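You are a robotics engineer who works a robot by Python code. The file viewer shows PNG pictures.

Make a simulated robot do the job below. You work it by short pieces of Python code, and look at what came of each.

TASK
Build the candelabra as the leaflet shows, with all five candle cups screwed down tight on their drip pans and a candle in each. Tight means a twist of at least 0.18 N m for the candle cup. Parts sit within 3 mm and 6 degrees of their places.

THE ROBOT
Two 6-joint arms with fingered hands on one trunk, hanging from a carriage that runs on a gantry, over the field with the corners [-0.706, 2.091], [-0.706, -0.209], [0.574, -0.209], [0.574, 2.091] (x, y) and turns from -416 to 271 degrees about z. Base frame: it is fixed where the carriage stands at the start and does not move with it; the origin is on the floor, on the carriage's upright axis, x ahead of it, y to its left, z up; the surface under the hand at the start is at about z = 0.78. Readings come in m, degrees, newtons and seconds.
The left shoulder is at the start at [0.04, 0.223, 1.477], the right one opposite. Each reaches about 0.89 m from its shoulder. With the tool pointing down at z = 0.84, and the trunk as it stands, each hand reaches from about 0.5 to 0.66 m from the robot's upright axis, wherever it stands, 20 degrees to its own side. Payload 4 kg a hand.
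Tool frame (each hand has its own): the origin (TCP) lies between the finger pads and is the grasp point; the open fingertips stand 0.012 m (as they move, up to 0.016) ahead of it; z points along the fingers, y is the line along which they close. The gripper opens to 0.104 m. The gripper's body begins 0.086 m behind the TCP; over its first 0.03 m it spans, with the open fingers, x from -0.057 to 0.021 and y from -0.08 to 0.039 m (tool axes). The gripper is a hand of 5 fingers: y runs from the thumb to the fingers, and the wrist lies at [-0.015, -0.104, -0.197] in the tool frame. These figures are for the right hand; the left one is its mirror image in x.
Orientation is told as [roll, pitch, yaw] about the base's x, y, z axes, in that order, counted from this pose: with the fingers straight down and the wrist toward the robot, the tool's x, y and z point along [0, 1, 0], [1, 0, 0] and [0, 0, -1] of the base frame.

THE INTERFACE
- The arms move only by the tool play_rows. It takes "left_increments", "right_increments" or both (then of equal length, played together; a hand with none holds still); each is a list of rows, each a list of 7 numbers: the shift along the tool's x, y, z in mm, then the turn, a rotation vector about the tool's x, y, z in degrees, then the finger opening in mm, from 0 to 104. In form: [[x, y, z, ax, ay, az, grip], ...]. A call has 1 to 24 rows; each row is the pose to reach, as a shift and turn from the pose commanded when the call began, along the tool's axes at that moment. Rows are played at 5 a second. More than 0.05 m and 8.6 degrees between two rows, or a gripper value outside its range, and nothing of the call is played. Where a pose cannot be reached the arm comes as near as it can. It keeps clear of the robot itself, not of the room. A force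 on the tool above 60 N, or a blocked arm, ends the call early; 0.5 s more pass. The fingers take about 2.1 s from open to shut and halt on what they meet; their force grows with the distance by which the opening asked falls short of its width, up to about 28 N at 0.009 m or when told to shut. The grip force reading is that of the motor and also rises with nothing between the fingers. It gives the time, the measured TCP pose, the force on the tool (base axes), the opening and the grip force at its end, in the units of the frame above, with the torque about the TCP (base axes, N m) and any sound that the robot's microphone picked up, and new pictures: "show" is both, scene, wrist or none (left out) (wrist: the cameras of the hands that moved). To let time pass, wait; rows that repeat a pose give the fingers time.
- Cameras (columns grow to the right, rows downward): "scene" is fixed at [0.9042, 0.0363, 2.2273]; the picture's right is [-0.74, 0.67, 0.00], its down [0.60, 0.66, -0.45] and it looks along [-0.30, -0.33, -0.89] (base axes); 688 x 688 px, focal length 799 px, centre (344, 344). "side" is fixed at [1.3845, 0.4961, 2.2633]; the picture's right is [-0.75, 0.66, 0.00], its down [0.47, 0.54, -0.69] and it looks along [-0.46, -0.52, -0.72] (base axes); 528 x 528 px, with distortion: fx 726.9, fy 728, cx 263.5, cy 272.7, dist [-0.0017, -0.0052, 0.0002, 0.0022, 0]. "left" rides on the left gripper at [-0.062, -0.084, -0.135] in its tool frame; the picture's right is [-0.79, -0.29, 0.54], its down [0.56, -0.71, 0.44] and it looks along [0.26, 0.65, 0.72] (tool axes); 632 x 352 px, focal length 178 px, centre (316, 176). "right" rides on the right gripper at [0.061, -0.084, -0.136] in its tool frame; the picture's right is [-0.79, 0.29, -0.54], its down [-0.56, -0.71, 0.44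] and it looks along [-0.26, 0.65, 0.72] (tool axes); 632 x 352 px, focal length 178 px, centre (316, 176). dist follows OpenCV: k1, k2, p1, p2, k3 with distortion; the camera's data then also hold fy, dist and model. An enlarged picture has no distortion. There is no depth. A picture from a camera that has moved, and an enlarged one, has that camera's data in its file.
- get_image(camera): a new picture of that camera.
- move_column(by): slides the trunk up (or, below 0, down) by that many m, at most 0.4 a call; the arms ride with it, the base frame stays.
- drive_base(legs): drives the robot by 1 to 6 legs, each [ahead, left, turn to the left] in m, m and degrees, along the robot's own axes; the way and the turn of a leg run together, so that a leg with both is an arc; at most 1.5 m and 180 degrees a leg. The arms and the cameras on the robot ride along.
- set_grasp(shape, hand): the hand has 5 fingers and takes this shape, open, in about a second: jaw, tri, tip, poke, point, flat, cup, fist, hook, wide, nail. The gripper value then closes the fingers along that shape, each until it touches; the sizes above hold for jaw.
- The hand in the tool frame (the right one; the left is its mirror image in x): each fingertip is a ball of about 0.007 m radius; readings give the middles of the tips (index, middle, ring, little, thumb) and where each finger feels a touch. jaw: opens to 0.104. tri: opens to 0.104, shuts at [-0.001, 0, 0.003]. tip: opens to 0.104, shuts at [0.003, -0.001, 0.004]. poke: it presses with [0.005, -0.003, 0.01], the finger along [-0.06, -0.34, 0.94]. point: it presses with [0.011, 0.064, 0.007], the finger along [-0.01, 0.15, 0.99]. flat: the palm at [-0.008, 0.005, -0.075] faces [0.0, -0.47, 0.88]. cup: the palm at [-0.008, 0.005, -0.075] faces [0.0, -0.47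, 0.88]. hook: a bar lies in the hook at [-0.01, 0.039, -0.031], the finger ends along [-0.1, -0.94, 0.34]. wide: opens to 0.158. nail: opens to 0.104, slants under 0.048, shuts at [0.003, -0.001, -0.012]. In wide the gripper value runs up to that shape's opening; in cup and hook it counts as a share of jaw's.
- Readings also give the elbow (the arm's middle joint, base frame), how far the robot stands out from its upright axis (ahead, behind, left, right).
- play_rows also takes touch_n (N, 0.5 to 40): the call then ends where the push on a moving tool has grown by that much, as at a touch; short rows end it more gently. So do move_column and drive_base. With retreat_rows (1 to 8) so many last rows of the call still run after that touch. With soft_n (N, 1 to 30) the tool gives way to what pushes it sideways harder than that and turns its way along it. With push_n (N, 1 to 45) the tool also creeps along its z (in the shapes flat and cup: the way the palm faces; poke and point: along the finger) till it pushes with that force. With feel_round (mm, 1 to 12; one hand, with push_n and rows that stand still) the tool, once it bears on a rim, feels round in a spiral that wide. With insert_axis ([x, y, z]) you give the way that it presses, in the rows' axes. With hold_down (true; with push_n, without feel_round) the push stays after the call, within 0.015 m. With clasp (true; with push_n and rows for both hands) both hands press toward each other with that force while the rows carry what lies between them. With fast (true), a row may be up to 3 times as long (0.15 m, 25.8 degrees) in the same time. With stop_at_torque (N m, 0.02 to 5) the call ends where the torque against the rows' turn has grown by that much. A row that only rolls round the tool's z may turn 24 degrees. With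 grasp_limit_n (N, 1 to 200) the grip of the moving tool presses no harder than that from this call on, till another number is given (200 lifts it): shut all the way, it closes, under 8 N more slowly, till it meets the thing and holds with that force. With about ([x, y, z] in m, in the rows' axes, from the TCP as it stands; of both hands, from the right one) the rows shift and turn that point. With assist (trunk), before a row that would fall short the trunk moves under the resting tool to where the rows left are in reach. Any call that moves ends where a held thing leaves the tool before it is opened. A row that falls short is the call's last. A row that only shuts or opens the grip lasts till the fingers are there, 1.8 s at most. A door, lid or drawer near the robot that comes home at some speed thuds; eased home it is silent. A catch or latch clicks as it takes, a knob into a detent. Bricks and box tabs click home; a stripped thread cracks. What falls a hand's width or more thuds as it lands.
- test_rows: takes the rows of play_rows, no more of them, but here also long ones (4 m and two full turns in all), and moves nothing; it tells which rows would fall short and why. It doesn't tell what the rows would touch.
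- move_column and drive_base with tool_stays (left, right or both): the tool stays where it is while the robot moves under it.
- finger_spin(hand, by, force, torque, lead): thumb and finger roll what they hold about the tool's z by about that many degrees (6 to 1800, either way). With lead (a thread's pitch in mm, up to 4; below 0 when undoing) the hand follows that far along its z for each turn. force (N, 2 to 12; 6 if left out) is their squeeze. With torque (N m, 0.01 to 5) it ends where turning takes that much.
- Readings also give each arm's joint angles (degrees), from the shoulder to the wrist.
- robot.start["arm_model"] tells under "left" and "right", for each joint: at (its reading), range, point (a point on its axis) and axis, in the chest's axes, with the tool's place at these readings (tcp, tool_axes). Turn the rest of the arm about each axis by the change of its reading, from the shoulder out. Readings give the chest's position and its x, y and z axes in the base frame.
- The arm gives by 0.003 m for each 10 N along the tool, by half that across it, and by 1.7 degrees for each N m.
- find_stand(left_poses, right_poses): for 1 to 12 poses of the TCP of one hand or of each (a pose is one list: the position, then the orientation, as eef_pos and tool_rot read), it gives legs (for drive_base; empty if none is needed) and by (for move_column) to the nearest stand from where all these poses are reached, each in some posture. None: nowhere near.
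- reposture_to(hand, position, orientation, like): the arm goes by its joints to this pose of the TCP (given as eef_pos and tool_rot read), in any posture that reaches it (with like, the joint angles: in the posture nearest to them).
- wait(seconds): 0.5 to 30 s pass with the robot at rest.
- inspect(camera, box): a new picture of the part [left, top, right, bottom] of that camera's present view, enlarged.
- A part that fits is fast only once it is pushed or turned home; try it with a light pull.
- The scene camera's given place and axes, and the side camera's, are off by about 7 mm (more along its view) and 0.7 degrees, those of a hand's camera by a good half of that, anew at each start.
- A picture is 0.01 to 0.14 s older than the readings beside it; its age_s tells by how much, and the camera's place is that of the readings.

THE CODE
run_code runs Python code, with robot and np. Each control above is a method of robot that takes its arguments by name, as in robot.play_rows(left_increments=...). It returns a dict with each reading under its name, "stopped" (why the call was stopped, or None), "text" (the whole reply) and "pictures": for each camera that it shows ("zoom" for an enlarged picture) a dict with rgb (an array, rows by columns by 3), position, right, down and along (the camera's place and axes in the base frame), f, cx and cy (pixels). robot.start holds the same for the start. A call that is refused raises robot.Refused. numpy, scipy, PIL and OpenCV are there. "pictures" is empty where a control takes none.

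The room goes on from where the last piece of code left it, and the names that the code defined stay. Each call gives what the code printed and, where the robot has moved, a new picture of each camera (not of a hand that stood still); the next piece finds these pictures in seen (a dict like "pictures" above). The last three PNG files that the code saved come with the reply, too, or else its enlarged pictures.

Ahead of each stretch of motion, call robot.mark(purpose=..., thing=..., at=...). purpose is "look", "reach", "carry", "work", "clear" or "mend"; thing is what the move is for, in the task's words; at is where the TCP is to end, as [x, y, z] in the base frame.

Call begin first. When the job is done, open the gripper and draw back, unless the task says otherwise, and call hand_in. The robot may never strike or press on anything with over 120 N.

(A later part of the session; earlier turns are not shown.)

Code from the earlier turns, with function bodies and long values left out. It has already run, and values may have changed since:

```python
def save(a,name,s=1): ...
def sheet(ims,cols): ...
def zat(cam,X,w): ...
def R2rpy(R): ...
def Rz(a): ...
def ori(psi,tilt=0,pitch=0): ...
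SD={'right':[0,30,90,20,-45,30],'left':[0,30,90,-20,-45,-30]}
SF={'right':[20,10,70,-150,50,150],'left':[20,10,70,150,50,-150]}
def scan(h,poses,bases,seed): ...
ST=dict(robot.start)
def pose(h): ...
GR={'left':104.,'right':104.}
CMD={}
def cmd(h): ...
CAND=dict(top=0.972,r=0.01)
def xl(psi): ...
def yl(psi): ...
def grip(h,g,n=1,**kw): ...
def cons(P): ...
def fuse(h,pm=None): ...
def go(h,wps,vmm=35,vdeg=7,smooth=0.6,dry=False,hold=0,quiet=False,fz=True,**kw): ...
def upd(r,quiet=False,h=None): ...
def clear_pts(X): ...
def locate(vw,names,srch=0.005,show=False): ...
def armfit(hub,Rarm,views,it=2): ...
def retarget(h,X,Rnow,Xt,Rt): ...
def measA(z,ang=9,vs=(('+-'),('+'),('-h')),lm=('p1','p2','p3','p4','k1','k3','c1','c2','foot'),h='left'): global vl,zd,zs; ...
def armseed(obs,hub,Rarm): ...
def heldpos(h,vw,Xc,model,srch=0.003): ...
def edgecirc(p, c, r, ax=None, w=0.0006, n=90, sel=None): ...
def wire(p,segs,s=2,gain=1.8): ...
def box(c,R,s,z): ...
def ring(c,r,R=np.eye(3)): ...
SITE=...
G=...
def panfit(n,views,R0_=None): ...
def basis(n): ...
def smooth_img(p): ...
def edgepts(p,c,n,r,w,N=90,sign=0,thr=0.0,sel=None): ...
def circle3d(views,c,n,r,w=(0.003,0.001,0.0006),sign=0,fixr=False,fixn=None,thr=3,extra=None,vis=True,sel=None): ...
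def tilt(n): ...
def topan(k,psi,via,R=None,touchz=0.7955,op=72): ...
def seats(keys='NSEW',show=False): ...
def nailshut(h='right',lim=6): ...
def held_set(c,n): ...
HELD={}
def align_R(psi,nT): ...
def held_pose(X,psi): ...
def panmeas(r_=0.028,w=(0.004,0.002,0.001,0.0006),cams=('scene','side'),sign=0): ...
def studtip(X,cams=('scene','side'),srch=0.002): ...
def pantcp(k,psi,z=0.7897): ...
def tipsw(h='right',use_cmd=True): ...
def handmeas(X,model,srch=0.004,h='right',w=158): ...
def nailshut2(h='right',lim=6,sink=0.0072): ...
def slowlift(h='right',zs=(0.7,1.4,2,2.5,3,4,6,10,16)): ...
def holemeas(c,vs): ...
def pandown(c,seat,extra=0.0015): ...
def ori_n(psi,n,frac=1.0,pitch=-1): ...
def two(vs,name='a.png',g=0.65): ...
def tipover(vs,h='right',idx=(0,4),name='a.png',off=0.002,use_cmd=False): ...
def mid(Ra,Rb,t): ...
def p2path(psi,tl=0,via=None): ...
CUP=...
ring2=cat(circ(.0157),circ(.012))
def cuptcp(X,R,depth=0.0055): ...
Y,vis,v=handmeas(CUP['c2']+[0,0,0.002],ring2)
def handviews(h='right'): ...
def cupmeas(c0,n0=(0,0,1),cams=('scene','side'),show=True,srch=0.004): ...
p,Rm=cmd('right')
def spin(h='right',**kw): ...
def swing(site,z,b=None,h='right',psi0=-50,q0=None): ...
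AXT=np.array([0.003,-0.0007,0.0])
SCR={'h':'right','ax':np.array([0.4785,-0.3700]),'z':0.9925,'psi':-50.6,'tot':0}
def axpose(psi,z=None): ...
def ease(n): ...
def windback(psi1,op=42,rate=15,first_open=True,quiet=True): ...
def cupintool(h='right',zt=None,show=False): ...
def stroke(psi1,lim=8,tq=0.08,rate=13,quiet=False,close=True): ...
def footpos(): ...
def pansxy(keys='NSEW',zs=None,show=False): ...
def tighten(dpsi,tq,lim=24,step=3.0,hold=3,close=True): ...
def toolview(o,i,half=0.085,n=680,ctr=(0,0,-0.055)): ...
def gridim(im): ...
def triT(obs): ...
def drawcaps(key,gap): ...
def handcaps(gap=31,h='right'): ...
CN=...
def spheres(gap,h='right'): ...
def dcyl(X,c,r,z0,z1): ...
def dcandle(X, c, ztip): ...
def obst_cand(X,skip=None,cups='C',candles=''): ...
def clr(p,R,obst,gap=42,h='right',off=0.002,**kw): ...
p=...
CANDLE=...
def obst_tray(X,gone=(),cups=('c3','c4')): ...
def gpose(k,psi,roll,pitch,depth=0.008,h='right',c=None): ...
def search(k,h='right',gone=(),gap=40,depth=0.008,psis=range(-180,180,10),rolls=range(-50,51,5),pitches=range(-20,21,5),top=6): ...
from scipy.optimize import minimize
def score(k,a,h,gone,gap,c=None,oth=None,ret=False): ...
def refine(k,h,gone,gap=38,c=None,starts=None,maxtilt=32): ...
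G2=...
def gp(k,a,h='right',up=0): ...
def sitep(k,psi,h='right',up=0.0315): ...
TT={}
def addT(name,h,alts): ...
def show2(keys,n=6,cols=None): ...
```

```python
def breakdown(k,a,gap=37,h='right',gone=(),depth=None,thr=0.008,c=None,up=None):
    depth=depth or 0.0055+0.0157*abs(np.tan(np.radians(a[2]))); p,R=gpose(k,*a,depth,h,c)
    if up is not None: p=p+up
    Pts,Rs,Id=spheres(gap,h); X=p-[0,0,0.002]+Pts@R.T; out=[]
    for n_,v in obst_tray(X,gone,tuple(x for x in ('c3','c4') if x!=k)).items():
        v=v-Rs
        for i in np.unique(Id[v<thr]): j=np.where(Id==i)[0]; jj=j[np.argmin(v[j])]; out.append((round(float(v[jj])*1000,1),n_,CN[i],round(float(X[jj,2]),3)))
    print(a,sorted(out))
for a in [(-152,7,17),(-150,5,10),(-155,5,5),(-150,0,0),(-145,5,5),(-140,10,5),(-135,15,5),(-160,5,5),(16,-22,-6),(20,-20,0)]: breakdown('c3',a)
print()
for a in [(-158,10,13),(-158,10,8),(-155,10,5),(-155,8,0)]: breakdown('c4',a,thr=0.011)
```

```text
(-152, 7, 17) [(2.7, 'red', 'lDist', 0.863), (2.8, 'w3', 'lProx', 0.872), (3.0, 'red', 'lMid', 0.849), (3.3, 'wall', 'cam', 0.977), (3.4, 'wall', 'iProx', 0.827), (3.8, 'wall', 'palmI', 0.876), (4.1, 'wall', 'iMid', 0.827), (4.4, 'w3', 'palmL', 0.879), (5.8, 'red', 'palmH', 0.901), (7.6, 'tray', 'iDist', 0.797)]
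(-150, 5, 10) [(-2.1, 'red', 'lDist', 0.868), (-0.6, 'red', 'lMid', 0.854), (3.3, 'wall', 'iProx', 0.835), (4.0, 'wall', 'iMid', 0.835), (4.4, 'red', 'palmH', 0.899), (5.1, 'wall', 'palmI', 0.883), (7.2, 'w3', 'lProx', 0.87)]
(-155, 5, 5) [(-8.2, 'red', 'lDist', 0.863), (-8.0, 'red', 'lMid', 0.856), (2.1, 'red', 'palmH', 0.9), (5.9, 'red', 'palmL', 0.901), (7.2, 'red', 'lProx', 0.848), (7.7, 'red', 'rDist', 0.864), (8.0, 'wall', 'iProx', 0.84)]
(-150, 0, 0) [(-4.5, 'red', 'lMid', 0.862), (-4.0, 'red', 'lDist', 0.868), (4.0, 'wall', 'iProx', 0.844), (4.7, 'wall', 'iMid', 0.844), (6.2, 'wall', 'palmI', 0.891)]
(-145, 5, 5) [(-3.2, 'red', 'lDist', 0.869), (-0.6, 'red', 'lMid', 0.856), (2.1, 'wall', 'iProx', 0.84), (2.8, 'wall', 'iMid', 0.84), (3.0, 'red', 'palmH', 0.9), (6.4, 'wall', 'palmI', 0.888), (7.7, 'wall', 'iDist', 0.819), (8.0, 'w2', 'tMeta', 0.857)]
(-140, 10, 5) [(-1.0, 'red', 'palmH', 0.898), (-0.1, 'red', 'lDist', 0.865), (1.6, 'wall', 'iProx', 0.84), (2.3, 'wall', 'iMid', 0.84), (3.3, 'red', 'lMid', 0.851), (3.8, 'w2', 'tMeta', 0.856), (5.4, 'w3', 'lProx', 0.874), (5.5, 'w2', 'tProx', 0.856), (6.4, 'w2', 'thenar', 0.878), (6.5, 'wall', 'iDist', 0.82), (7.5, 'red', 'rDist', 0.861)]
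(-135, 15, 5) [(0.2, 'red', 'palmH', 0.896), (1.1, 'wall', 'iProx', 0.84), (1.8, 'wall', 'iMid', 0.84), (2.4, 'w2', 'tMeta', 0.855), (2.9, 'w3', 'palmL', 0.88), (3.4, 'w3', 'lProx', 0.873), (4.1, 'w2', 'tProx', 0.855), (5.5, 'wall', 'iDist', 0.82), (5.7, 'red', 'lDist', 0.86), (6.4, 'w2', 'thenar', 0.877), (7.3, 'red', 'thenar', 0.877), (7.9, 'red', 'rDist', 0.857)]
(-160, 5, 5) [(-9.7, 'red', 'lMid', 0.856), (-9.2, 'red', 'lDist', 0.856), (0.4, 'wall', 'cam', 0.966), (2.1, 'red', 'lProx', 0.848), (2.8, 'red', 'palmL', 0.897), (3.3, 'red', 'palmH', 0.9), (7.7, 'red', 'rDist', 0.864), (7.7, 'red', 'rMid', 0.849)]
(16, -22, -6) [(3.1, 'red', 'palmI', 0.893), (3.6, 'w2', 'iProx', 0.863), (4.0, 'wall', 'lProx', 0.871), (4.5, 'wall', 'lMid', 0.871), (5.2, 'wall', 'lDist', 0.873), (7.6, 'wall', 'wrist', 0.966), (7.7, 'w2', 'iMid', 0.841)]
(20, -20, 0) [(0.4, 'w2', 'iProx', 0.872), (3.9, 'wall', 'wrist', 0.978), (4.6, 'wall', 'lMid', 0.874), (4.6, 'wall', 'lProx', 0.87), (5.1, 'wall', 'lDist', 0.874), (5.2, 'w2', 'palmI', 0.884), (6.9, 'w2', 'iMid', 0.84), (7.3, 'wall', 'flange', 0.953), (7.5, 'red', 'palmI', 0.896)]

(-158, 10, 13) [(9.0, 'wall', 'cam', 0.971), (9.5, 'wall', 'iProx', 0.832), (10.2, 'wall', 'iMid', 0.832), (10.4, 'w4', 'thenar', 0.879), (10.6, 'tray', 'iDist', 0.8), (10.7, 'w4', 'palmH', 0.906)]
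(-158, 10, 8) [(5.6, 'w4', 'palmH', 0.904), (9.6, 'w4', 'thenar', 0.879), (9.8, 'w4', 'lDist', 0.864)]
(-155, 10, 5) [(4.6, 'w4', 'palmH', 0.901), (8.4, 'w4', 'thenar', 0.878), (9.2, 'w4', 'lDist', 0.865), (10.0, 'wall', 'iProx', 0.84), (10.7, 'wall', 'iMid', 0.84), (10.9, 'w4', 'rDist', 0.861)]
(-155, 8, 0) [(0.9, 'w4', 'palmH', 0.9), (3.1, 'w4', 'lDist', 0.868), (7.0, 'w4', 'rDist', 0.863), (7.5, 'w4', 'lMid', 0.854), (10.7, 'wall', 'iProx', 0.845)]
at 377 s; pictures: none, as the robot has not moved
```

```python
G2=np.array([(x,y,hd,z) for x in np.arange(0.16,0.575,0.04) for y in np.arange(-0.06,0.31,0.04) for hd in np.arange(-90,-9,10) for z in (1.34,1.399,1.46)]); print(len(G2))
TT={}
addT('c3','right',[[gp('c3',(-163,10,6),up=0.09),gp('c3',(-163,10,6))]])
addT('c4','right',[[gp('c4',(-158,10,13),up=0.09),gp('c4',(-158,10,13))]])
addT('c5','right',[[gp('c5',(ps,0,0),up=0.09),gp('c5',(ps,0,0))] for ps in (-130,-150,-170)])
PS=list(range(40,-171,-15))
SW={}
for k in 'NSEW':
    # margins for every yaw, tracked outward from -50
    M={}
    for seq in ([p_ for p_ in PS if p_<=-50],[p_ for p_ in PS[::-1] if p_>=-50]):
        m,_=scan('right',[sitep(k,p_) for p_ in seq],G2,SD['right'])
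        for p_,mm in zip(seq,m): M[p_]=mm
    SW[k]=np.array([M[p_] for p_ in PS])
    win=8  # 105 degrees
    W_=np.array([SW[k][i:i+win].min(0) for i in range(len(PS)-win+1)]); TT[k]=(W_.max(0),np.array(PS)[W_.argmax(0)])
for k in ('w1','w4'):
    addT(k,'right',[[(np.r_[CANDLE[k],0.92],ori(ps)),(np.r_[CANDLE[k],0.86],ori(ps))] for ps in (-90,-110,-130)])
show2(['c3','c4','c5','N','S','E','W','w1','w4'])
show2(['c4','c5','N','S'],4,cols=list(TT)); show2(['c3','c4','S','W'],4,cols=list(TT));show2(['c3','c4','S','E'],4,cols=list(TT))
```

```text
2970
['c3', 'c4', 'c5', 'N', 'S', 'E', 'W', 'w1', 'w4']
   [  0.2    0.1  -20.     1.46] [('c3', 9, 0), ('c4', 23, 0), ('c5', 13, 1), ('N', 4, 40), ('S', 35, 40), ('E', 17, 40), ('W', 31, 40), ('w1', 42, 0), ('w4', 11, 2)]
   [  0.24   0.1  -20.     1.46] [('c3', 17, 0), ('c4', 19, 0), ('c5', 10, 2), ('N', 5, 40), ('S', 38, 40), ('E', 18, 40), ('W', 28, 40), ('w1', 42, 1), ('w4', 1, 2)]
   [  0.24   0.14 -30.     1.4 ] [('c3', 9, 0), ('c4', 22, 0), ('c5', 25, 2), ('N', 0, 40), ('S', 30, 25), ('E', 12, 40), ('W', 25, 40), ('w1', 49, 0), ('w4', 17, 2)]
   [  0.56   0.3  -40.     1.4 ] [('c3', -99, 0), ('c4', -99, 0), ('c5', -99, 0), ('N', -99, 40), ('S', 36, -5), ('E', 39, 10), ('W', -99, 40), ('w1', -99, 0), ('w4', -99, 0)]
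   [  0.56   0.3  -40.     1.34] [('c3', -99, 0), ('c4', -99, 0), ('c5', -99, 0), ('N', -99, 40), ('S', 2, -65), ('E', 31, 25), ('W', -99, 40), ('w1', -99, 0), ('w4', -99, 0)]
   [  0.56   0.3  -50.     1.46] [('c3', -99, 0), ('c4', -99, 0), ('c5', -99, 0), ('N', 31, 25), ('S', 36, -20), ('E', 31, 10), ('W', 32, -5), ('w1', -99, 0), ('w4', -99, 0)]
['c4', 'c5', 'N', 'S']
   [  0.16   0.14 -20.     1.4 ] [('c3', 12, 0), ('c4', 23, 0), ('c5', 6, 2), ('N', 9, 40), ('S', 30, 25), ('E', 20, 40), ('W', 28, 40), ('w1', 50, 0), ('w4', -99, 0)]
   [  0.24   0.1  -20.     1.46] [('c3', 17, 0), ('c4', 19, 0), ('c5', 10, 2), ('N', 5, 40), ('S', 38, 40), ('E', 18, 40), ('W', 28, 40), ('w1', 42, 1), ('w4', 1, 2)]
   [  0.2    0.18 -30.     1.34] [('c3', -99, 0), ('c4', 22, 0), ('c5', 18, 2), ('N', 5, 40), ('S', 23, 10), ('E', 15, 40), ('W', 25, 40), ('w1', 44, 0), ('w4', -99, 0)]
   [  0.28   0.1  -20.     1.46] [('c3', 20, 0), ('c4', 10, 0), ('c5', 5, 2), ('N', 7, 40), ('S', 34, 40), ('E', 20, 40), ('W', 18, -5), ('w1', 36, 2), ('w4', -99, 0)]
['c3', 'c4', 'S', 'W']
   [  0.28   0.06 -30.     1.46] [('c3', 30, 0), ('c4', 28, 0), ('c5', 19, 2), ('N', -99, 40), ('S', 26, 40), ('E', 4, 40), ('W', 24, 40), ('w1', 42, 0), ('w4', 14, 2)]
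   [  0.32   0.06 -30.     1.46] [('c3', 32, 0), ('c4', 22, 0), ('c5', 15, 2), ('N', -99, 40), ('S', 30, 40), ('E', 6, 40), ('W', 24, 40), ('w1', 42, 1), ('w4', 5, 2)]
   [  0.2   0.1 -30.    1.4] [('c3', 23, 0), ('c4', 37, 0), ('c5', 23, 1), ('N', -99, 40), ('S', 22, 25), ('E', 5, 40), ('W', 23, 40), ('w1', 45, 0), ('w4', 22, 2)]
   [  0.24   0.1  -30.     1.4 ] [('c3', 25, 0), ('c4', 27, 0), ('c5', 12, 2), ('N', -99, 40), ('S', 25, 25), ('E', 6, 40), ('W', 21, 40), ('w1', 48, 0), ('w4', -99, 0)]
['c3', 'c4', 'S', 'E']
   [  0.24   0.1  -20.     1.46] [('c3', 17, 0), ('c4', 19, 0), ('c5', 10, 2), ('N', 5, 40), ('S', 38, 40), ('E', 18, 40), ('W', 28, 40), ('w1', 42, 1), ('w4', 1, 2)]
   [  0.28   0.18 -30.     1.34] [('c3', 15, 0), ('c4', 17, 0), ('c5', -99, 0), ('N', 6, 40), ('S', 23, 25), ('E', 18, 40), ('W', -99, 40), ('w1', 47, 0), ('w4', -99, 0)]
   [  0.28   0.14 -30.     1.4 ] [('c3', 16, 0), ('c4', 18, 0), ('c5', 19, 2), ('N', 3, 40), ('S', 30, 25), ('E', 14, 40), ('W', 23, 40), ('w1', 46, 0), ('w4', -99, 0)]
   [  0.16   0.14 -20.     1.4 ] [('c3', 12, 0), ('c4', 23, 0), ('c5', 6, 2), ('N', 9, 40), ('S', 30, 25), ('E', 20, 40), ('W', 28, 40), ('w1', 50, 0), ('w4', -99, 0)]
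at 377 s; pictures: none, as the robot has not moved
```

```python
CAND['top']=0.997
def pathclr(path,gap=44,h='right',skip=None,cups='C',candles='',gone=(),tcups=()):
    b1=min(clr(p,R,obst_cand,gap,h,skip=skip,cups=cups,candles=candles) for p,R,*_ in path); b2=min(clr(p,R,obst_tray,gap,h,gone=gone,cups=tcups) for p,R,*_ in path)
    print(' model clearance: candelabra %.1f'%(b1[0]*1000),b1[1:],'tray %.1f'%(b2[0]*1000),b2[1:])
CMD.pop('right',None); p0,Rr=cmd('right'); R=ori(-112)
tg=CUP['c1']+[0,0,-0.0028]-R@AXT; print(tg)
w=[(p0+[0,0,0.02],None,None,12),(p0+[-0.005,0,0.055],mid(Rr,R,0.12)),(np.array([0.33,-0.40,1.045]),mid(Rr,R,0.75)),(tg+[0.06,0.02,0.11],R),(tg+[0,0,0.055],R),(tg+[0,0,0.024],R,None,20)]
GR['right']=44; pth=go('right',w,dry=True); pathclr(pth,skip='C',tcups=('c3','c4','c5'))
robot.mark(purpose='clear',thing='candle cup',at=(p0+[0,0,0.05]).tolist())
r=grip('right',44,grasp_limit_n=200)
robot.mark(purpose='reach',thing='candle cup',at=tg.tolist())
r=go('right',w)
Y,vis,v=handmeas(CUP['c1']+[0,0,0.002],ring2); p,Rm=pose('right'); print('tool coords (reading)',Rm.T@(Y-p),'cmd',cmd('right')[1].T@(CUP['c1']-cmd('right')[0]))
o=pansxy(); c,n,vs=cupmeas(np.array([0.4785,-0.3702,0.995])); zs=footpos(); save(zat('side',np.array([0.4785,-0.3702,0.92]),110)['rgb'],'c.png',1.3)
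```

```text
[ 0.0416 -0.4769  0.8112]
 chk 22 rows; margins [3, 2, 0, -99, 0, 1, 3, 5, 7, 10, 13, 18, 24, 31, 38, 46, 46, 46, 45, 41, 39, 38] q end [-10.  46.  62.  12. -44.  76.] max step 9.0 elbow [-0.001  -0.0905  1.1583] wrist [ 0.0668 -0.3745  1.0325]
 arm clearance {'wall': 0.252, 'shelf': 0.396, 'leaf': 0.261, 'cand': 0.1, 'table': 0.162}
 hand {'wall': 0.165, 'shelf': 0.463, 'leaf': 0.159, 'cand': 0.0, 'table': 0.033}
 model clearance: candelabra 73.1 ('panS', 'iDist') tray 38.4 ('c5', 'iDist')
t 378.7 stop: None base [  0.279   0.289 -39.909   1.399]
  right [0.4766, -0.3663, 0.9905] [0.4, 0.0, -168.9] F [-0.81, -0.79, -0.09] M [0.03, 0.02, 0.02] gap 0.0442 0.0 q [48.1, 0.8, 0.0, 40.9, -30.0, -110.8, 123.0]
  tips [[0.0076, 0.0282, 0.0039], [-0.0095, -0.0035, -0.0476], [-0.0255, -0.0072, -0.0558], [-0.0419, -0.0102, -0.062], [-0.0001, -0.0316, 0.0033]]
WARNING unreachable [3, 2, 0, -99, 0, 1, 3, 5, 7, 10, 13, 18, 24, 31, 38, 46, 46, 46, 45, 41, 39, 38]
Traceback (most recent call last):
  File "code156", line 12, in <module>
    r=go('right',w)
  File "code36", line 14, in go
    if min(ms)<-50: print('WARNING unreachable',ms); assert fo
                                                            ^^
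AssertionError
at 379 s; pictures: scene, right, side
```

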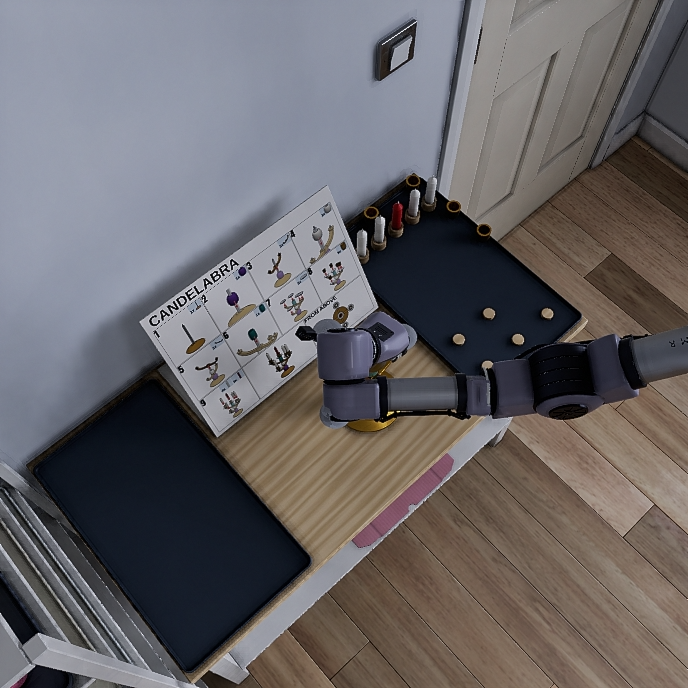

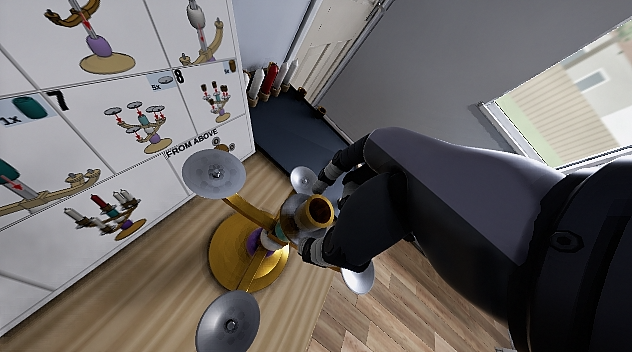

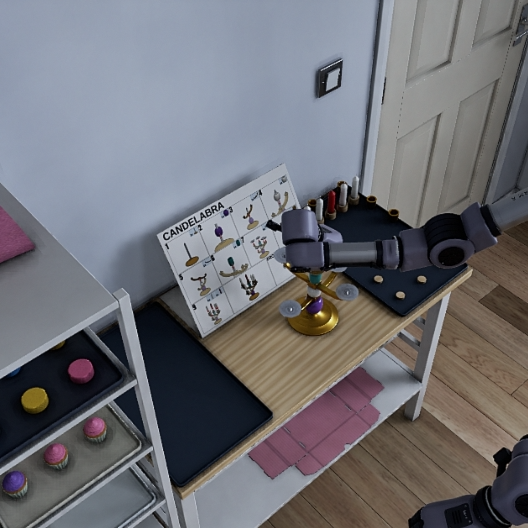

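```python
CMD.pop('right',None); p0,Rr=cmd('right'); ax0=p0+Rr@AXT
Ra=ori(-150); Rb=ori(-135)
w=[(ax0+[0,0,0.022]-Ra@AXT,Ra,None,12),(ax0+[-0.005,0,0.055]-Rb@AXT,Rb),(np.array([0.33,-0.40,1.045]),ori(-118)),(tg+[0.06,0.02,0.11],R),(tg+[0,0,0.055],R),(tg+[0,0,0.024],R,None,20)]
pth=go('right',w,dry=True); pathclr(pth,skip='C',tcups=('c3','c4','c5'))
r=go('right',w)
Y,vis,v=handmeas(CUP['c1']+[0,0,0.002],ring2); p,Rm=pose('right'); print('tool coords (reading)',Rm.T@(Y-p),'cmd',cmd('right')[1].T@(CUP['c1']-cmd('right')[0]))
o=pansxy(); c,n,vs=cupmeas(np.array([0.4785,-0.3702,0.995])); zs=footpos(); save(zat('side',np.array([0.4785,-0.3702,0.92]),110)['rgb'],'c.png',1.3)
```

```text
chk 23 rows; margins [4, 4, 5, 6, 7, 8, 8, 8, 9, 10, 12, 16, 21, 26, 33, 39, 46, 46, 46, 45, 41, 39, 38] q end [-10.  46.  62.  12. -44.  76.] max step 8.0 elbow [-0.0008 -0.0905  1.1584] wrist [ 0.0668 -0.3745  1.0325]
 arm clearance {'wall': 0.252, 'shelf': 0.396, 'leaf': 0.264, 'cand': 0.099, 'table': 0.162}
 hand {'wall': 0.165, 'shelf': 0.455, 'leaf': 0.157, 'cand': 0.0, 'table': 0.033}
 model clearance: candelabra 70.8 ('panN', 'tDist') tray 38.4 ('c5', 'iDist')
t 383.7 stop: None base [  0.279   0.289 -39.909   1.399]
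  right [0.0432, -0.4769, 0.8323] [0.0, 0.3, -112.0] F [-1.5, 0.9, 0.1] M [0.01, -0.01, -0.01] gap 0.0437 0.0 q [-9.4, 45.8, 0.0, 61.4, 12.4, -43.6, 75.0]
  cmd [ 0.0424 -0.4769  0.8337]
 hand cam [ 0.0446 -0.4753  0.816 ] diff [0.  2.1 0. ] score 3.0
tool coords (reading) [ 0.0007 -0.0019  0.0163] cmd [ 0.0023 -0.0003  0.0198]
  N pan [ 0.4647 -0.2721] 3.2 stud [ 0.4653 -0.272 ] 2.3 angle 7.98 7.64
  S pan [ 0.4927 -0.4659] 3.5 stud [ 0.493  -0.4661] 3.1 angle 8.43 8.59
  E pan [ 0.5746 -0.355 ] 3.7 stud [ 0.5754 -0.3538] 2.8 angle 8.97 9.61
  W pan [ 0.381  -0.3857] 4.1 stud [ 0.3819 -0.385 ] 2.5 angle 9.04 8.7
 cup tri [ 0.4785 -0.3701  0.9954] [0.1 0.1] outer [ 0.4785 -0.3701  0.9954] (0.7, -128) inner [ 0.4784 -0.3701  0.9952] (0.8, -104)
 foot shift [-0.2  -0.03  0.  ] 3.4
at 384 s; pictures: scene, right, side, b.png, a.png, c.png
```

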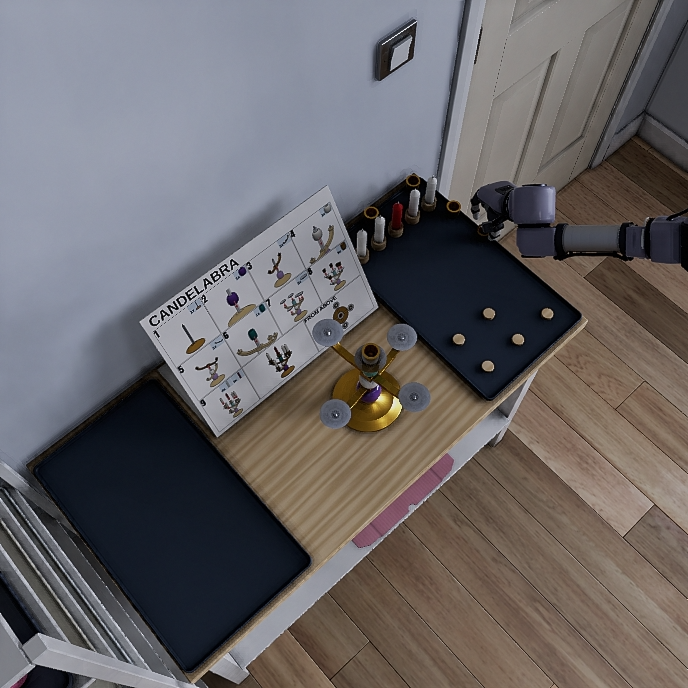

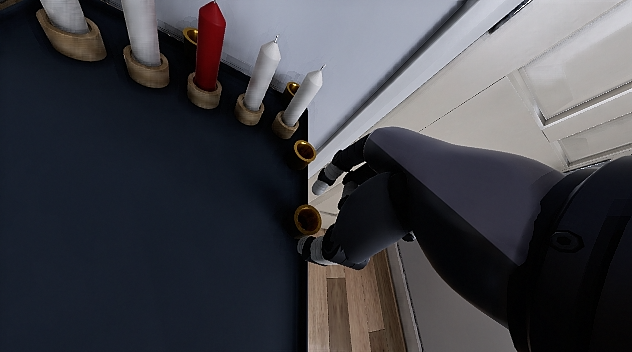

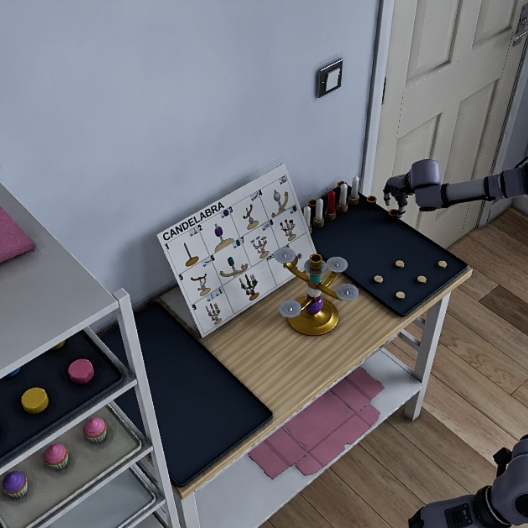

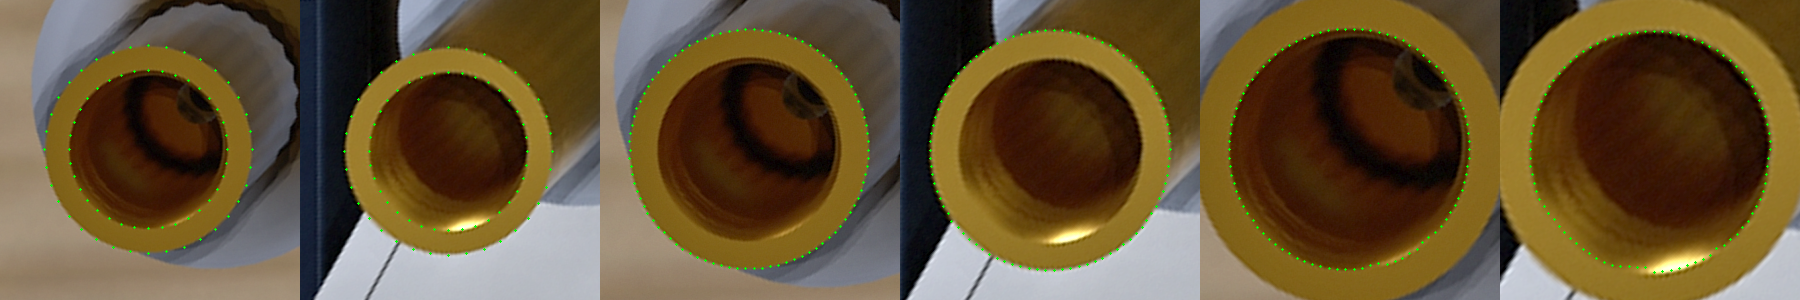

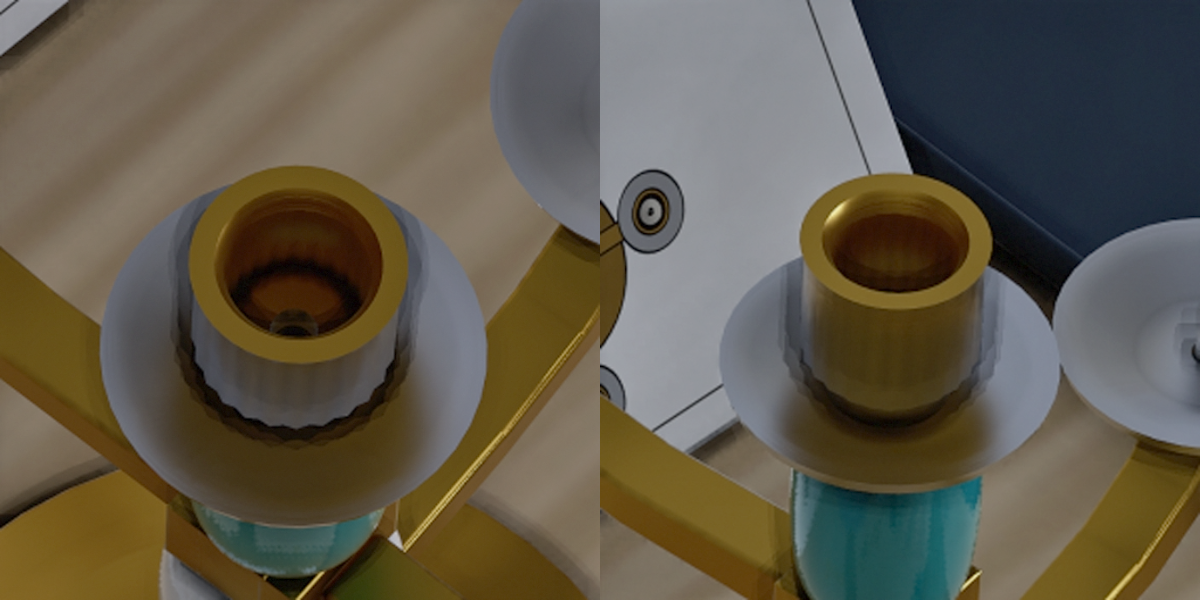

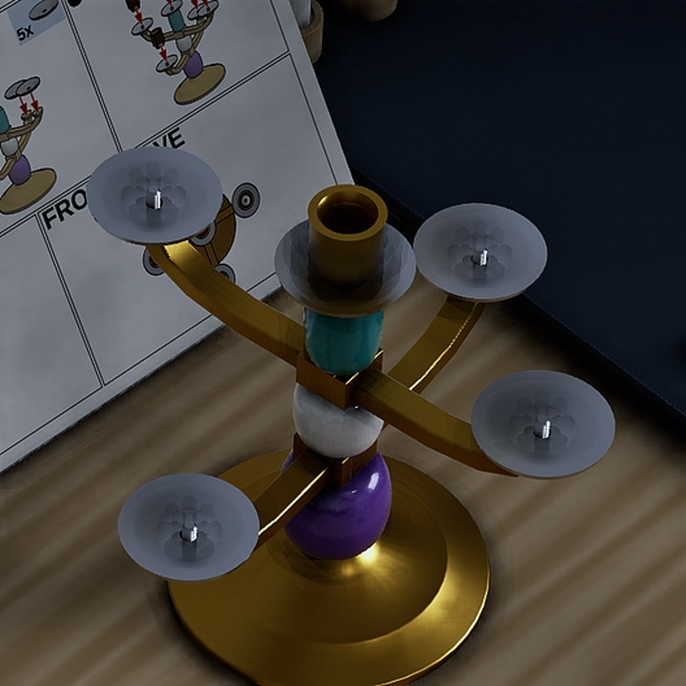

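```python
p0,Rr=cmd('right'); tg=p0-0.0014*xl(-112)-0.0002*yl(-112); tg[2]=0.8112
r=go('right',[(tg,None,None,10)],touch_n=3,smooth=0.3)
assert not r['stopped']
r=grip('right',0,grasp_limit_n=10)
c,n,vs=cupmeas(CUP['c1'],show=True)
SITE['N']=np.array([0.4646,-0.2724,0.9365]); SITE['S']=np.array([0.4930,-0.4662,0.9365]); SITE['E']=np.array([0.5751,-0.3542,0.8875]); SITE['W']=np.array([0.3816,-0.3854,0.8875])
TIP={}
ims=[]
for k in 'NSEW':
    vv=[zat('scene',SITE[k],40),zat('side',SITE[k],32)]
    cp,npn,_,im=circle3d(vv,SITE[k]+[0,0,0.0072],[0,0,1],0.028,w=(0.0015,0.001,0.0006),fixr=True,thr=1.0)
    Xs,im2,_=studtip(SITE[k]+[0,0,0.0105],cams=vv,srch=0.0012); print(k,'pan',cp,tilt(npn)); ims+=im2; TIP[k]=Xs
save(sheet(ims,4),'c.png')
```

```text
t 385.2 stop: None base [  0.279   0.289 -39.909   1.399]
  right [0.0419, -0.4771, 0.8108] [0.0, 0.2, -112.0] F [-0.6, 0.2, 0.8] M [0.0, 0.0, -0.03] gap 0.0437 0.0 q [-5.4, 42.7, 0.0, 54.6, 9.9, -39.9, 72.9]
  cmd [ 0.0414 -0.4765  0.8111]
t 386.7 stop: None base [  0.279   0.289 -39.909   1.399]
  right [0.0416, -0.4768, 0.8106] [0.0, 0.2, -112.0] F [0.16, 0.07, 0.02] M [0.0, 0.01, -0.01] gap 0.0246 10.4 q [-5.5, 42.7, 0.0, 54.6, 9.8, -39.9, 72.9]
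  extra {'right_touch': [[0.0052, 0.0135, 0.0041], None, None, None, [0.0, -0.0136, 0.0029]]}
  tips [[0.007, 0.018, 0.0046], [-0.0097, -0.003, -0.0511], [-0.0261, -0.0074, -0.0602], [-0.0419, -0.0089, -0.0655], [-0.0007, -0.0194, 0.0021]]
 cup tri [ 0.0437 -0.4782  0.8149] [0.13 0.13] outer [ 0.0436 -0.4784  0.8149] (2.6, -101) inner [ 0.0436 -0.4783  0.815 ] (1.5, -108)
   scene [ 0.4651 -0.2721  0.947 ] 2.25
   side [ 0.4659 -0.2719  0.947 ] 2.56
 tip [ 0.4648 -0.2726  0.9456] [0.21 0.21] scene@z [ 0.4651 -0.2721  0.947 ] angle 97.95 r 0.0986
N pan [ 0.4649 -0.2721  0.9438] (0.1, -111)
   scene [ 0.4928 -0.4662  0.947 ] 3.06
   side [ 0.4935 -0.4658  0.947 ] 2.47
 tip [ 0.4923 -0.467   0.9452] [0.11 0.11] scene@z [ 0.4928 -0.4662  0.947 ] angle -81.72 r 0.0975
S pan [ 0.4927 -0.466   0.9434] (0.1, -91)
   scene [ 0.5753 -0.354   0.898 ] 2.85
   side [ 0.5756 -0.3539  0.898 ] 2.4
 tip [ 0.5752 -0.3542  0.8975] [0.08 0.08] scene@z [ 0.5753 -0.354   0.898 ] angle 9.31 r 0.0978
E pan [ 0.5749 -0.3548  0.8957] (0.2, -128)
   scene [ 0.3817 -0.3852  0.898 ] 2.69
   side [ 0.3821 -0.3852  0.898 ] 2.39
 tip [ 0.3815 -0.3855  0.8973] [0.15 0.15] scene@z [ 0.3817 -0.3852  0.898 ] angle -170.98 r 0.0983
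W pan [ 0.3813 -0.3856  0.8954] (0.2, -147)
at 387 s; pictures: scene, right, side, b.png, a.png, c.png
```

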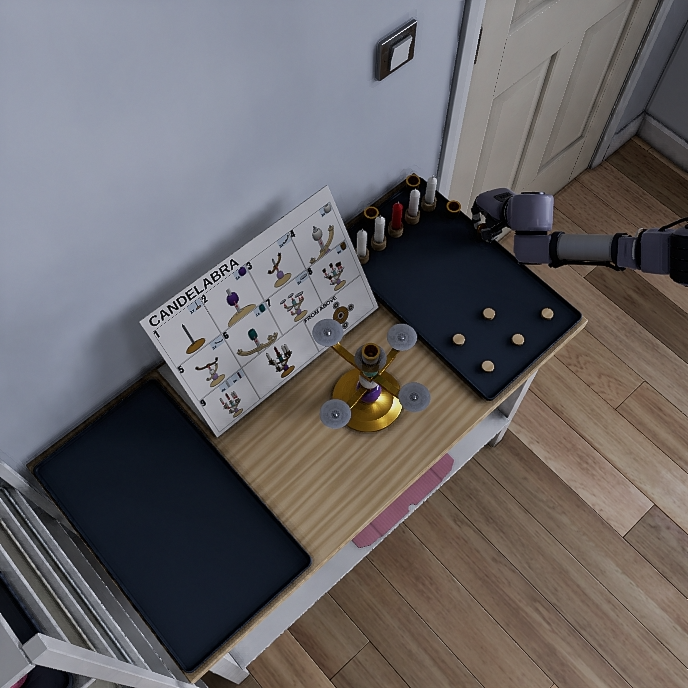

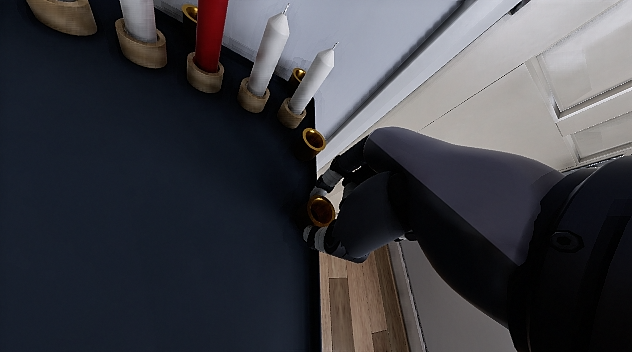

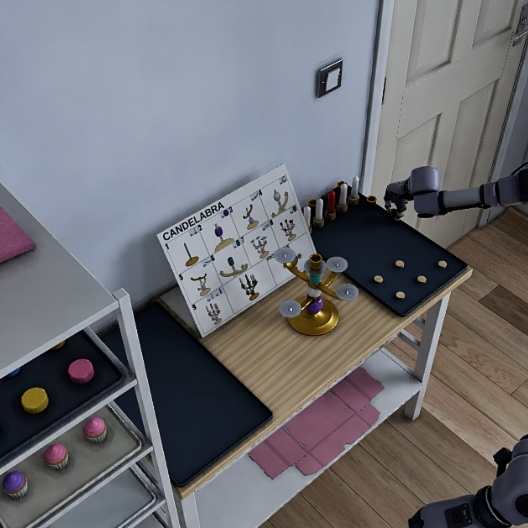

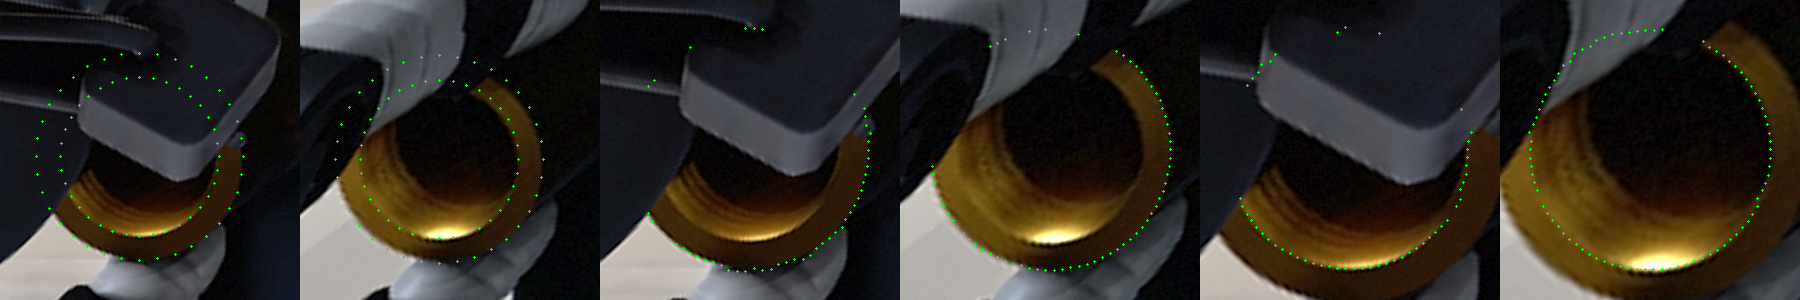

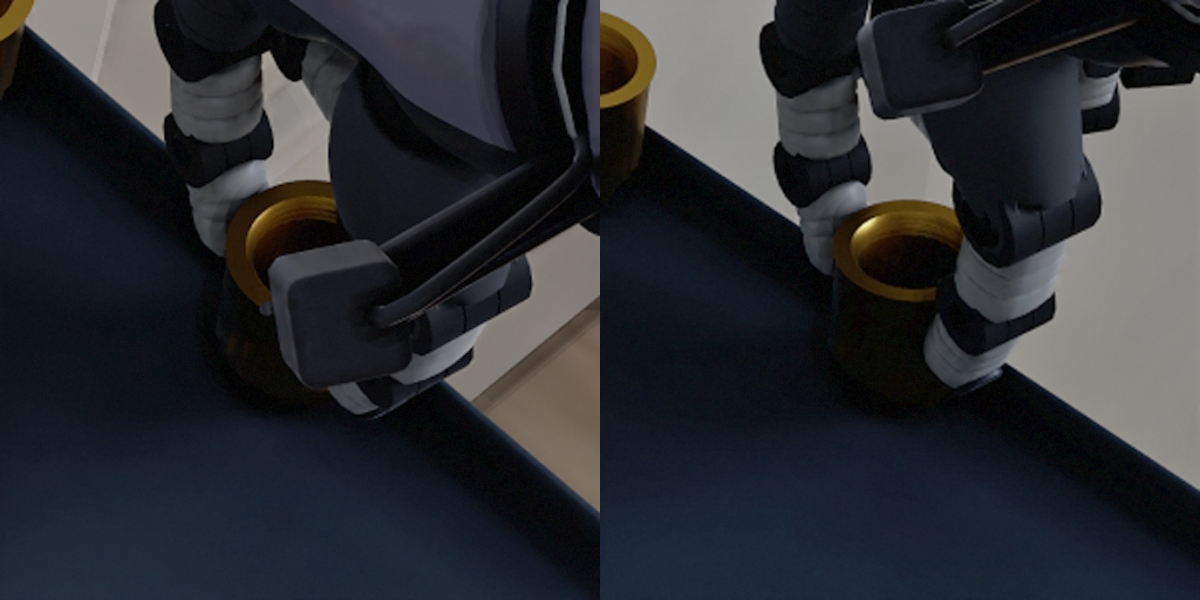

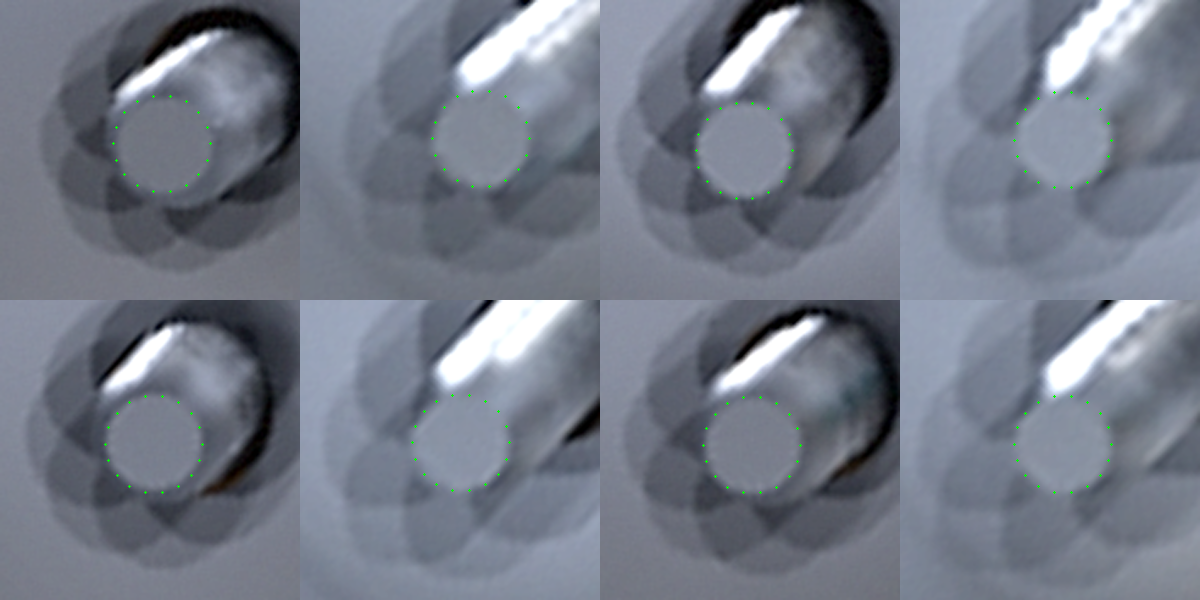

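```python
TIP={'N':np.array([0.4650,-0.2723,0.9456]),'S':np.array([0.4926,-0.4666,0.9452]),'E':np.array([0.5753,-0.3540,0.8975]),'W':np.array([0.3816,-0.3853,0.8973])}
n_=np.array([-0.008,-0.026,1.]); held_set(c,n_/np.linalg.norm(n_)); print(HELD)
tg,R=held_pose(TIP['N']+[0,0,0.040],-40); print(tg,R2rpy(R))
p0,Rr=cmd('right')
w=[(p0+[0.003,0.002,0.04],None,None,20),(np.array([0.15,-0.43,0.94]),mid(Rr,R,0.15)),(np.array([0.30,-0.33,1.02]),mid(Rr,R,0.65)),(tg+[-0.04,-0.008,0.04],R),(tg+[0,0,0.018],R,None,15),(tg,R,None,10)]
pth=go('right',w,dry=True,vmm=34); pathclr(pth,gap=30,skip='N')
robot.mark(purpose='carry',thing='candle cup',at=tg.tolist())
r=go('right',w,vmm=34)
p,Rm=cmd('right'); c,n,vs=cupmeas(p+Rm@HELD['c'])
```

```text
{'c': array([ 0.0028,  0.0007, -0.0038]), 'n': array([ 0.0023,  0.0242, -0.9997])}
[ 0.4628 -0.274   0.9818] [  0.133   -1.3859 -40.0016]
 chk 23 rows; margins [35, 38, 41, 45, 45, 43, 41, 40, 36, 32, 28, 24, 21, 20, 20, 21, 23, 25, 27, 29, 31, 32, 32] q end [  5.  10. 112.   8. -78.   4.] max step 13.0 elbow [0.1753 0.0091 1.0639] wrist [ 0.3693 -0.2157  1.1765]
 arm clearance {'wall': 0.252, 'shelf': 0.6, 'leaf': 0.275, 'cand': 0.094, 'table': 0.143}
 hand {'wall': 0.166, 'shelf': 0.537, 'leaf': 0.179, 'cand': 0.0, 'table': 0.015}
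 model clearance: candelabra 39.6 ('cupC', 'rProx') tray 20.5 ('tray', 'tDist')
t 391.6 stop: None base [  0.279   0.289 -39.909   1.399]
  right [0.4632, -0.2735, 0.984] [0.0, -1.4, -39.7] F [0.0, -0.2, -0.7] M [0.03, 0.01, 0.03] gap 0.024 10.4 q [4.9, 9.9, 0.0, 111.9, 8.6, -78.3, 3.7]
  extra {'right_touch': [[0.0065, 0.0139, 0.0041], None, None, None, [0.0008, -0.0139, 0.0032]]}
  cmd [ 0.4629 -0.2739  0.9823]
 cup tri [ 0.4647 -0.273   0.9875] [0.14 0.14] outer [ 0.4646 -0.2731  0.9873] (0.3, -57) inner [ 0.4645 -0.2731  0.9873] (0.6, 68)
at 392 s; pictures: scene, right, side, b.png, a.png
```

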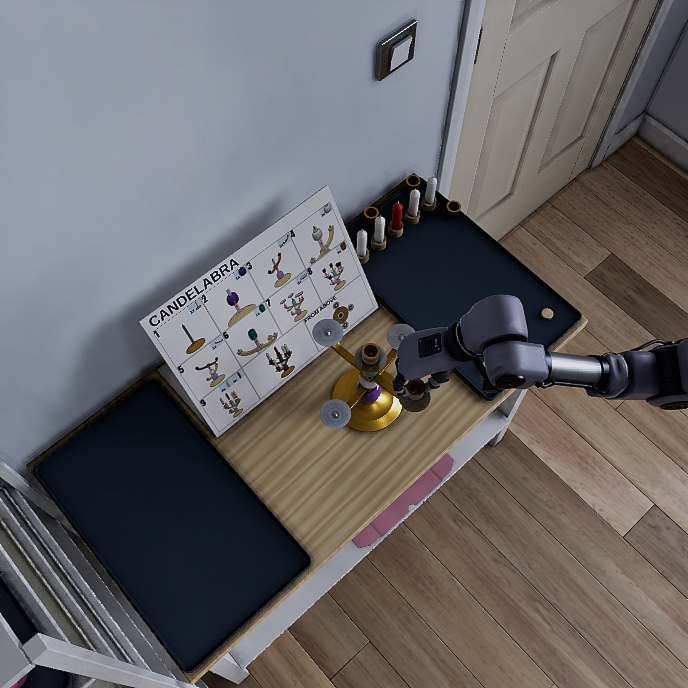

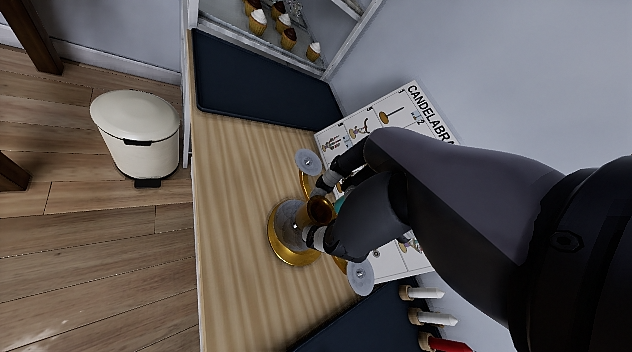

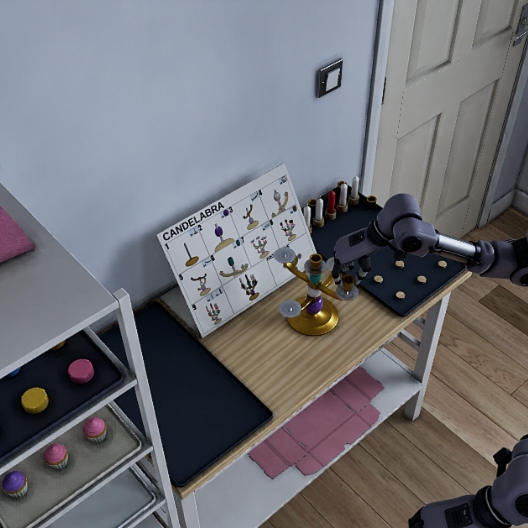

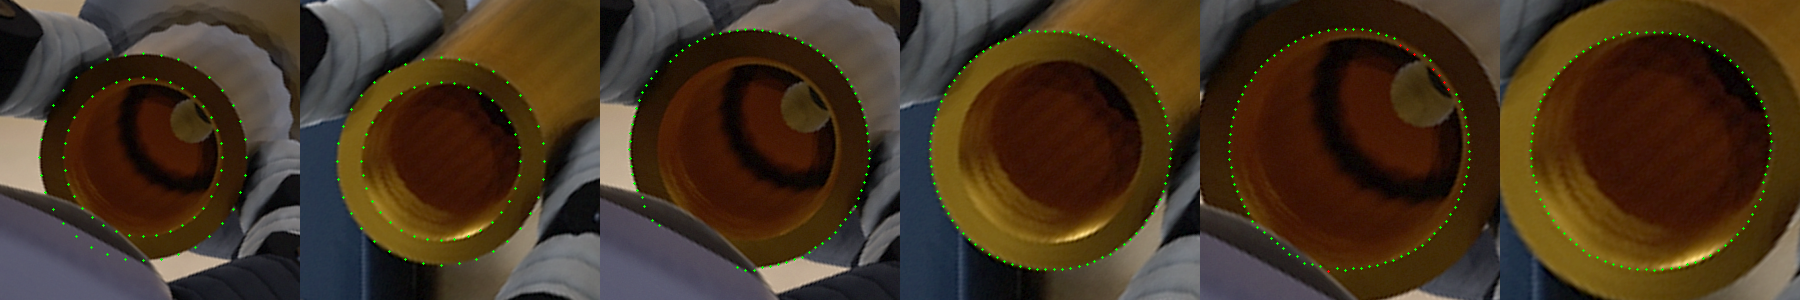

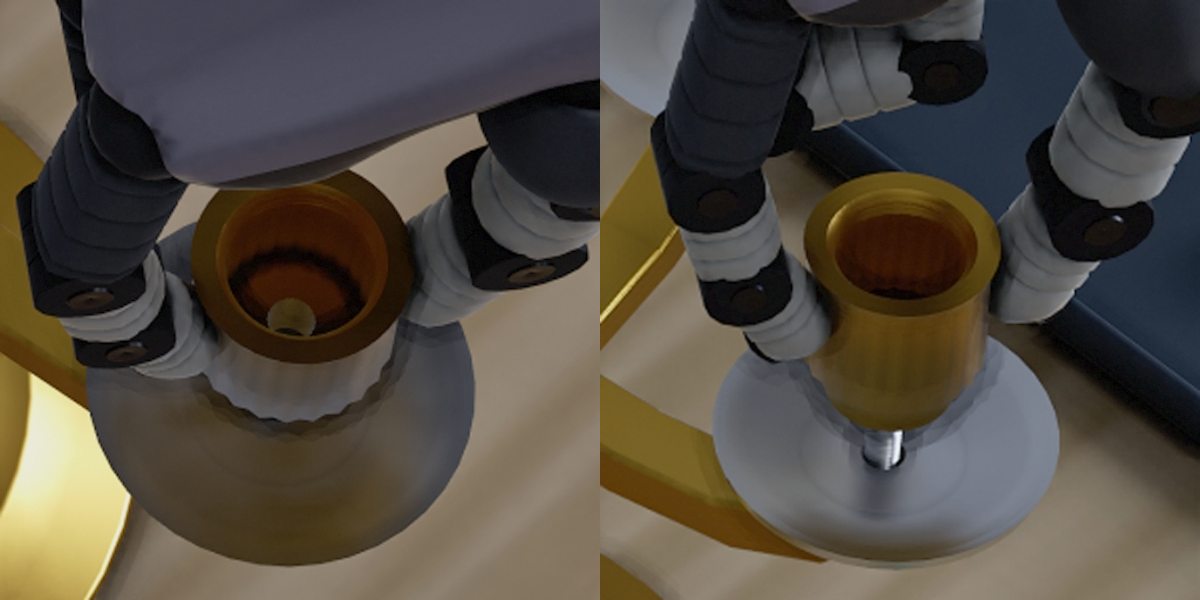

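```python
def cupdown(c,n,k,touch=2.2):
    held_set(c,n); p0,Rr=cmd('right'); b=c-0.03*n/n[2]*0.5; d=np.r_[TIP[k][:2]-b[:2],0]; dz=TIP[k][2]+0.0289-c[2]; print(' trim',(d*1000).round(1),'down',round(dz*1000,1))
    robot.mark(purpose='carry',thing='candle cup',at=(p0+d+[0,0,dz]).tolist())
    r=go('right',[(p0+d+[0,0,dz+0.006],None,None,4),(p0+d+[0,0,dz-0.004],None,None,2)],touch_n=touch,smooth=0.3)
    p,Rm=cmd('right'); c,n,vs=cupmeas(p+Rm@HELD['c']); print(' top over stud tip %.1f mm (28.9 when on the thread)'%((c[2]-TIP[k][2])*1000),'off axis',((c-TIP[k])[:2]*1000).round(1))
    return r,c,n
def stroke(psi1,lim=8,tq=0.08,rate=13,quiet=False,close=True,extra=0.0,axt=None):
    h=SCR['h']; p0,Rr=cmd(h); psi0=SCR['psi']; d=psi0-psi1; n=int(np.ceil(abs(d)/rate)); a=AXT if axt is None else axt
    dn=Rr.T@np.array([0,0,-1.])
    rows=[[0,0,0,0,0,0,0]] if close else []
    rows+=[[*map(float,dn*(d*t/360+extra*min(1,3*t))),*map(float,dn*d*t),0] for t in ease(n)]
    r=robot.play_rows(**{h+'_increments':rows},about=list(map(float,a)),grasp_limit_n=lim,stop_at_torque=tq); GR[h]=0; upd(r,quiet,h)
    if r['stopped']:
        psi1=float(R2rpy(pose(h)[1])[2]); psi1+=360*round((psi0-d/2-psi1)/360); CMD.pop(h,None)
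    else:
        R1=Rz(-d)@Rr; CMD[h]=(p0+Rr@a-R1@a-[0,0,(d/360+extra)/1000],R1)
    SCR['z']-=(psi0-psi1)/360000; SCR['tot']+=psi0-psi1; SCR['psi']=psi1
    print('  turned',round(psi0-psi1,1),'total',round(SCR['tot']),'F',r[h+'_force'],'M',r[h+'_moment'],r['stopped'] or ''); return r
r,c,n=cupdown(c,n,'N')
```

```text
trim [0.4 0.7 0. ] down -13.0
t 393.6 stop: stopped in row 7 (right hand): the force on the tool changed by as much as was asked; the commanded pose now lies on the row's line, as far along as the tool got base [  0.279   0.289 -39.905   1.399]
  right [0.4635, -0.2729, 0.9701] [0.0, -1.5, -39.7] F [0.9, -1.5, -1.5] M [-0.03, -0.03, -0.04] gap 0.0241 9.9 q [4.1, 9.6, 0.0, 110.5, 8.3, -76.0, 3.4]
  extra {'right_touch': [[0.0057, 0.0144, 0.0045], None, None, None, [0.0014, -0.0137, 0.0031]]}
  cmd [ 0.4633 -0.2732  0.9701]
 cup tri [ 0.4646 -0.2727  0.9746] [0.12 0.12] outer [ 0.4645 -0.2728  0.9744] (0.6, -162) inner [ 0.4639 -0.2734  0.9735] (0.4, 132)
 top over stud tip 29.0 mm (28.9 when on the thread) off axis [-0.4 -0.4]
at 394 s; pictures: scene, right, side, b.png, a.png
```

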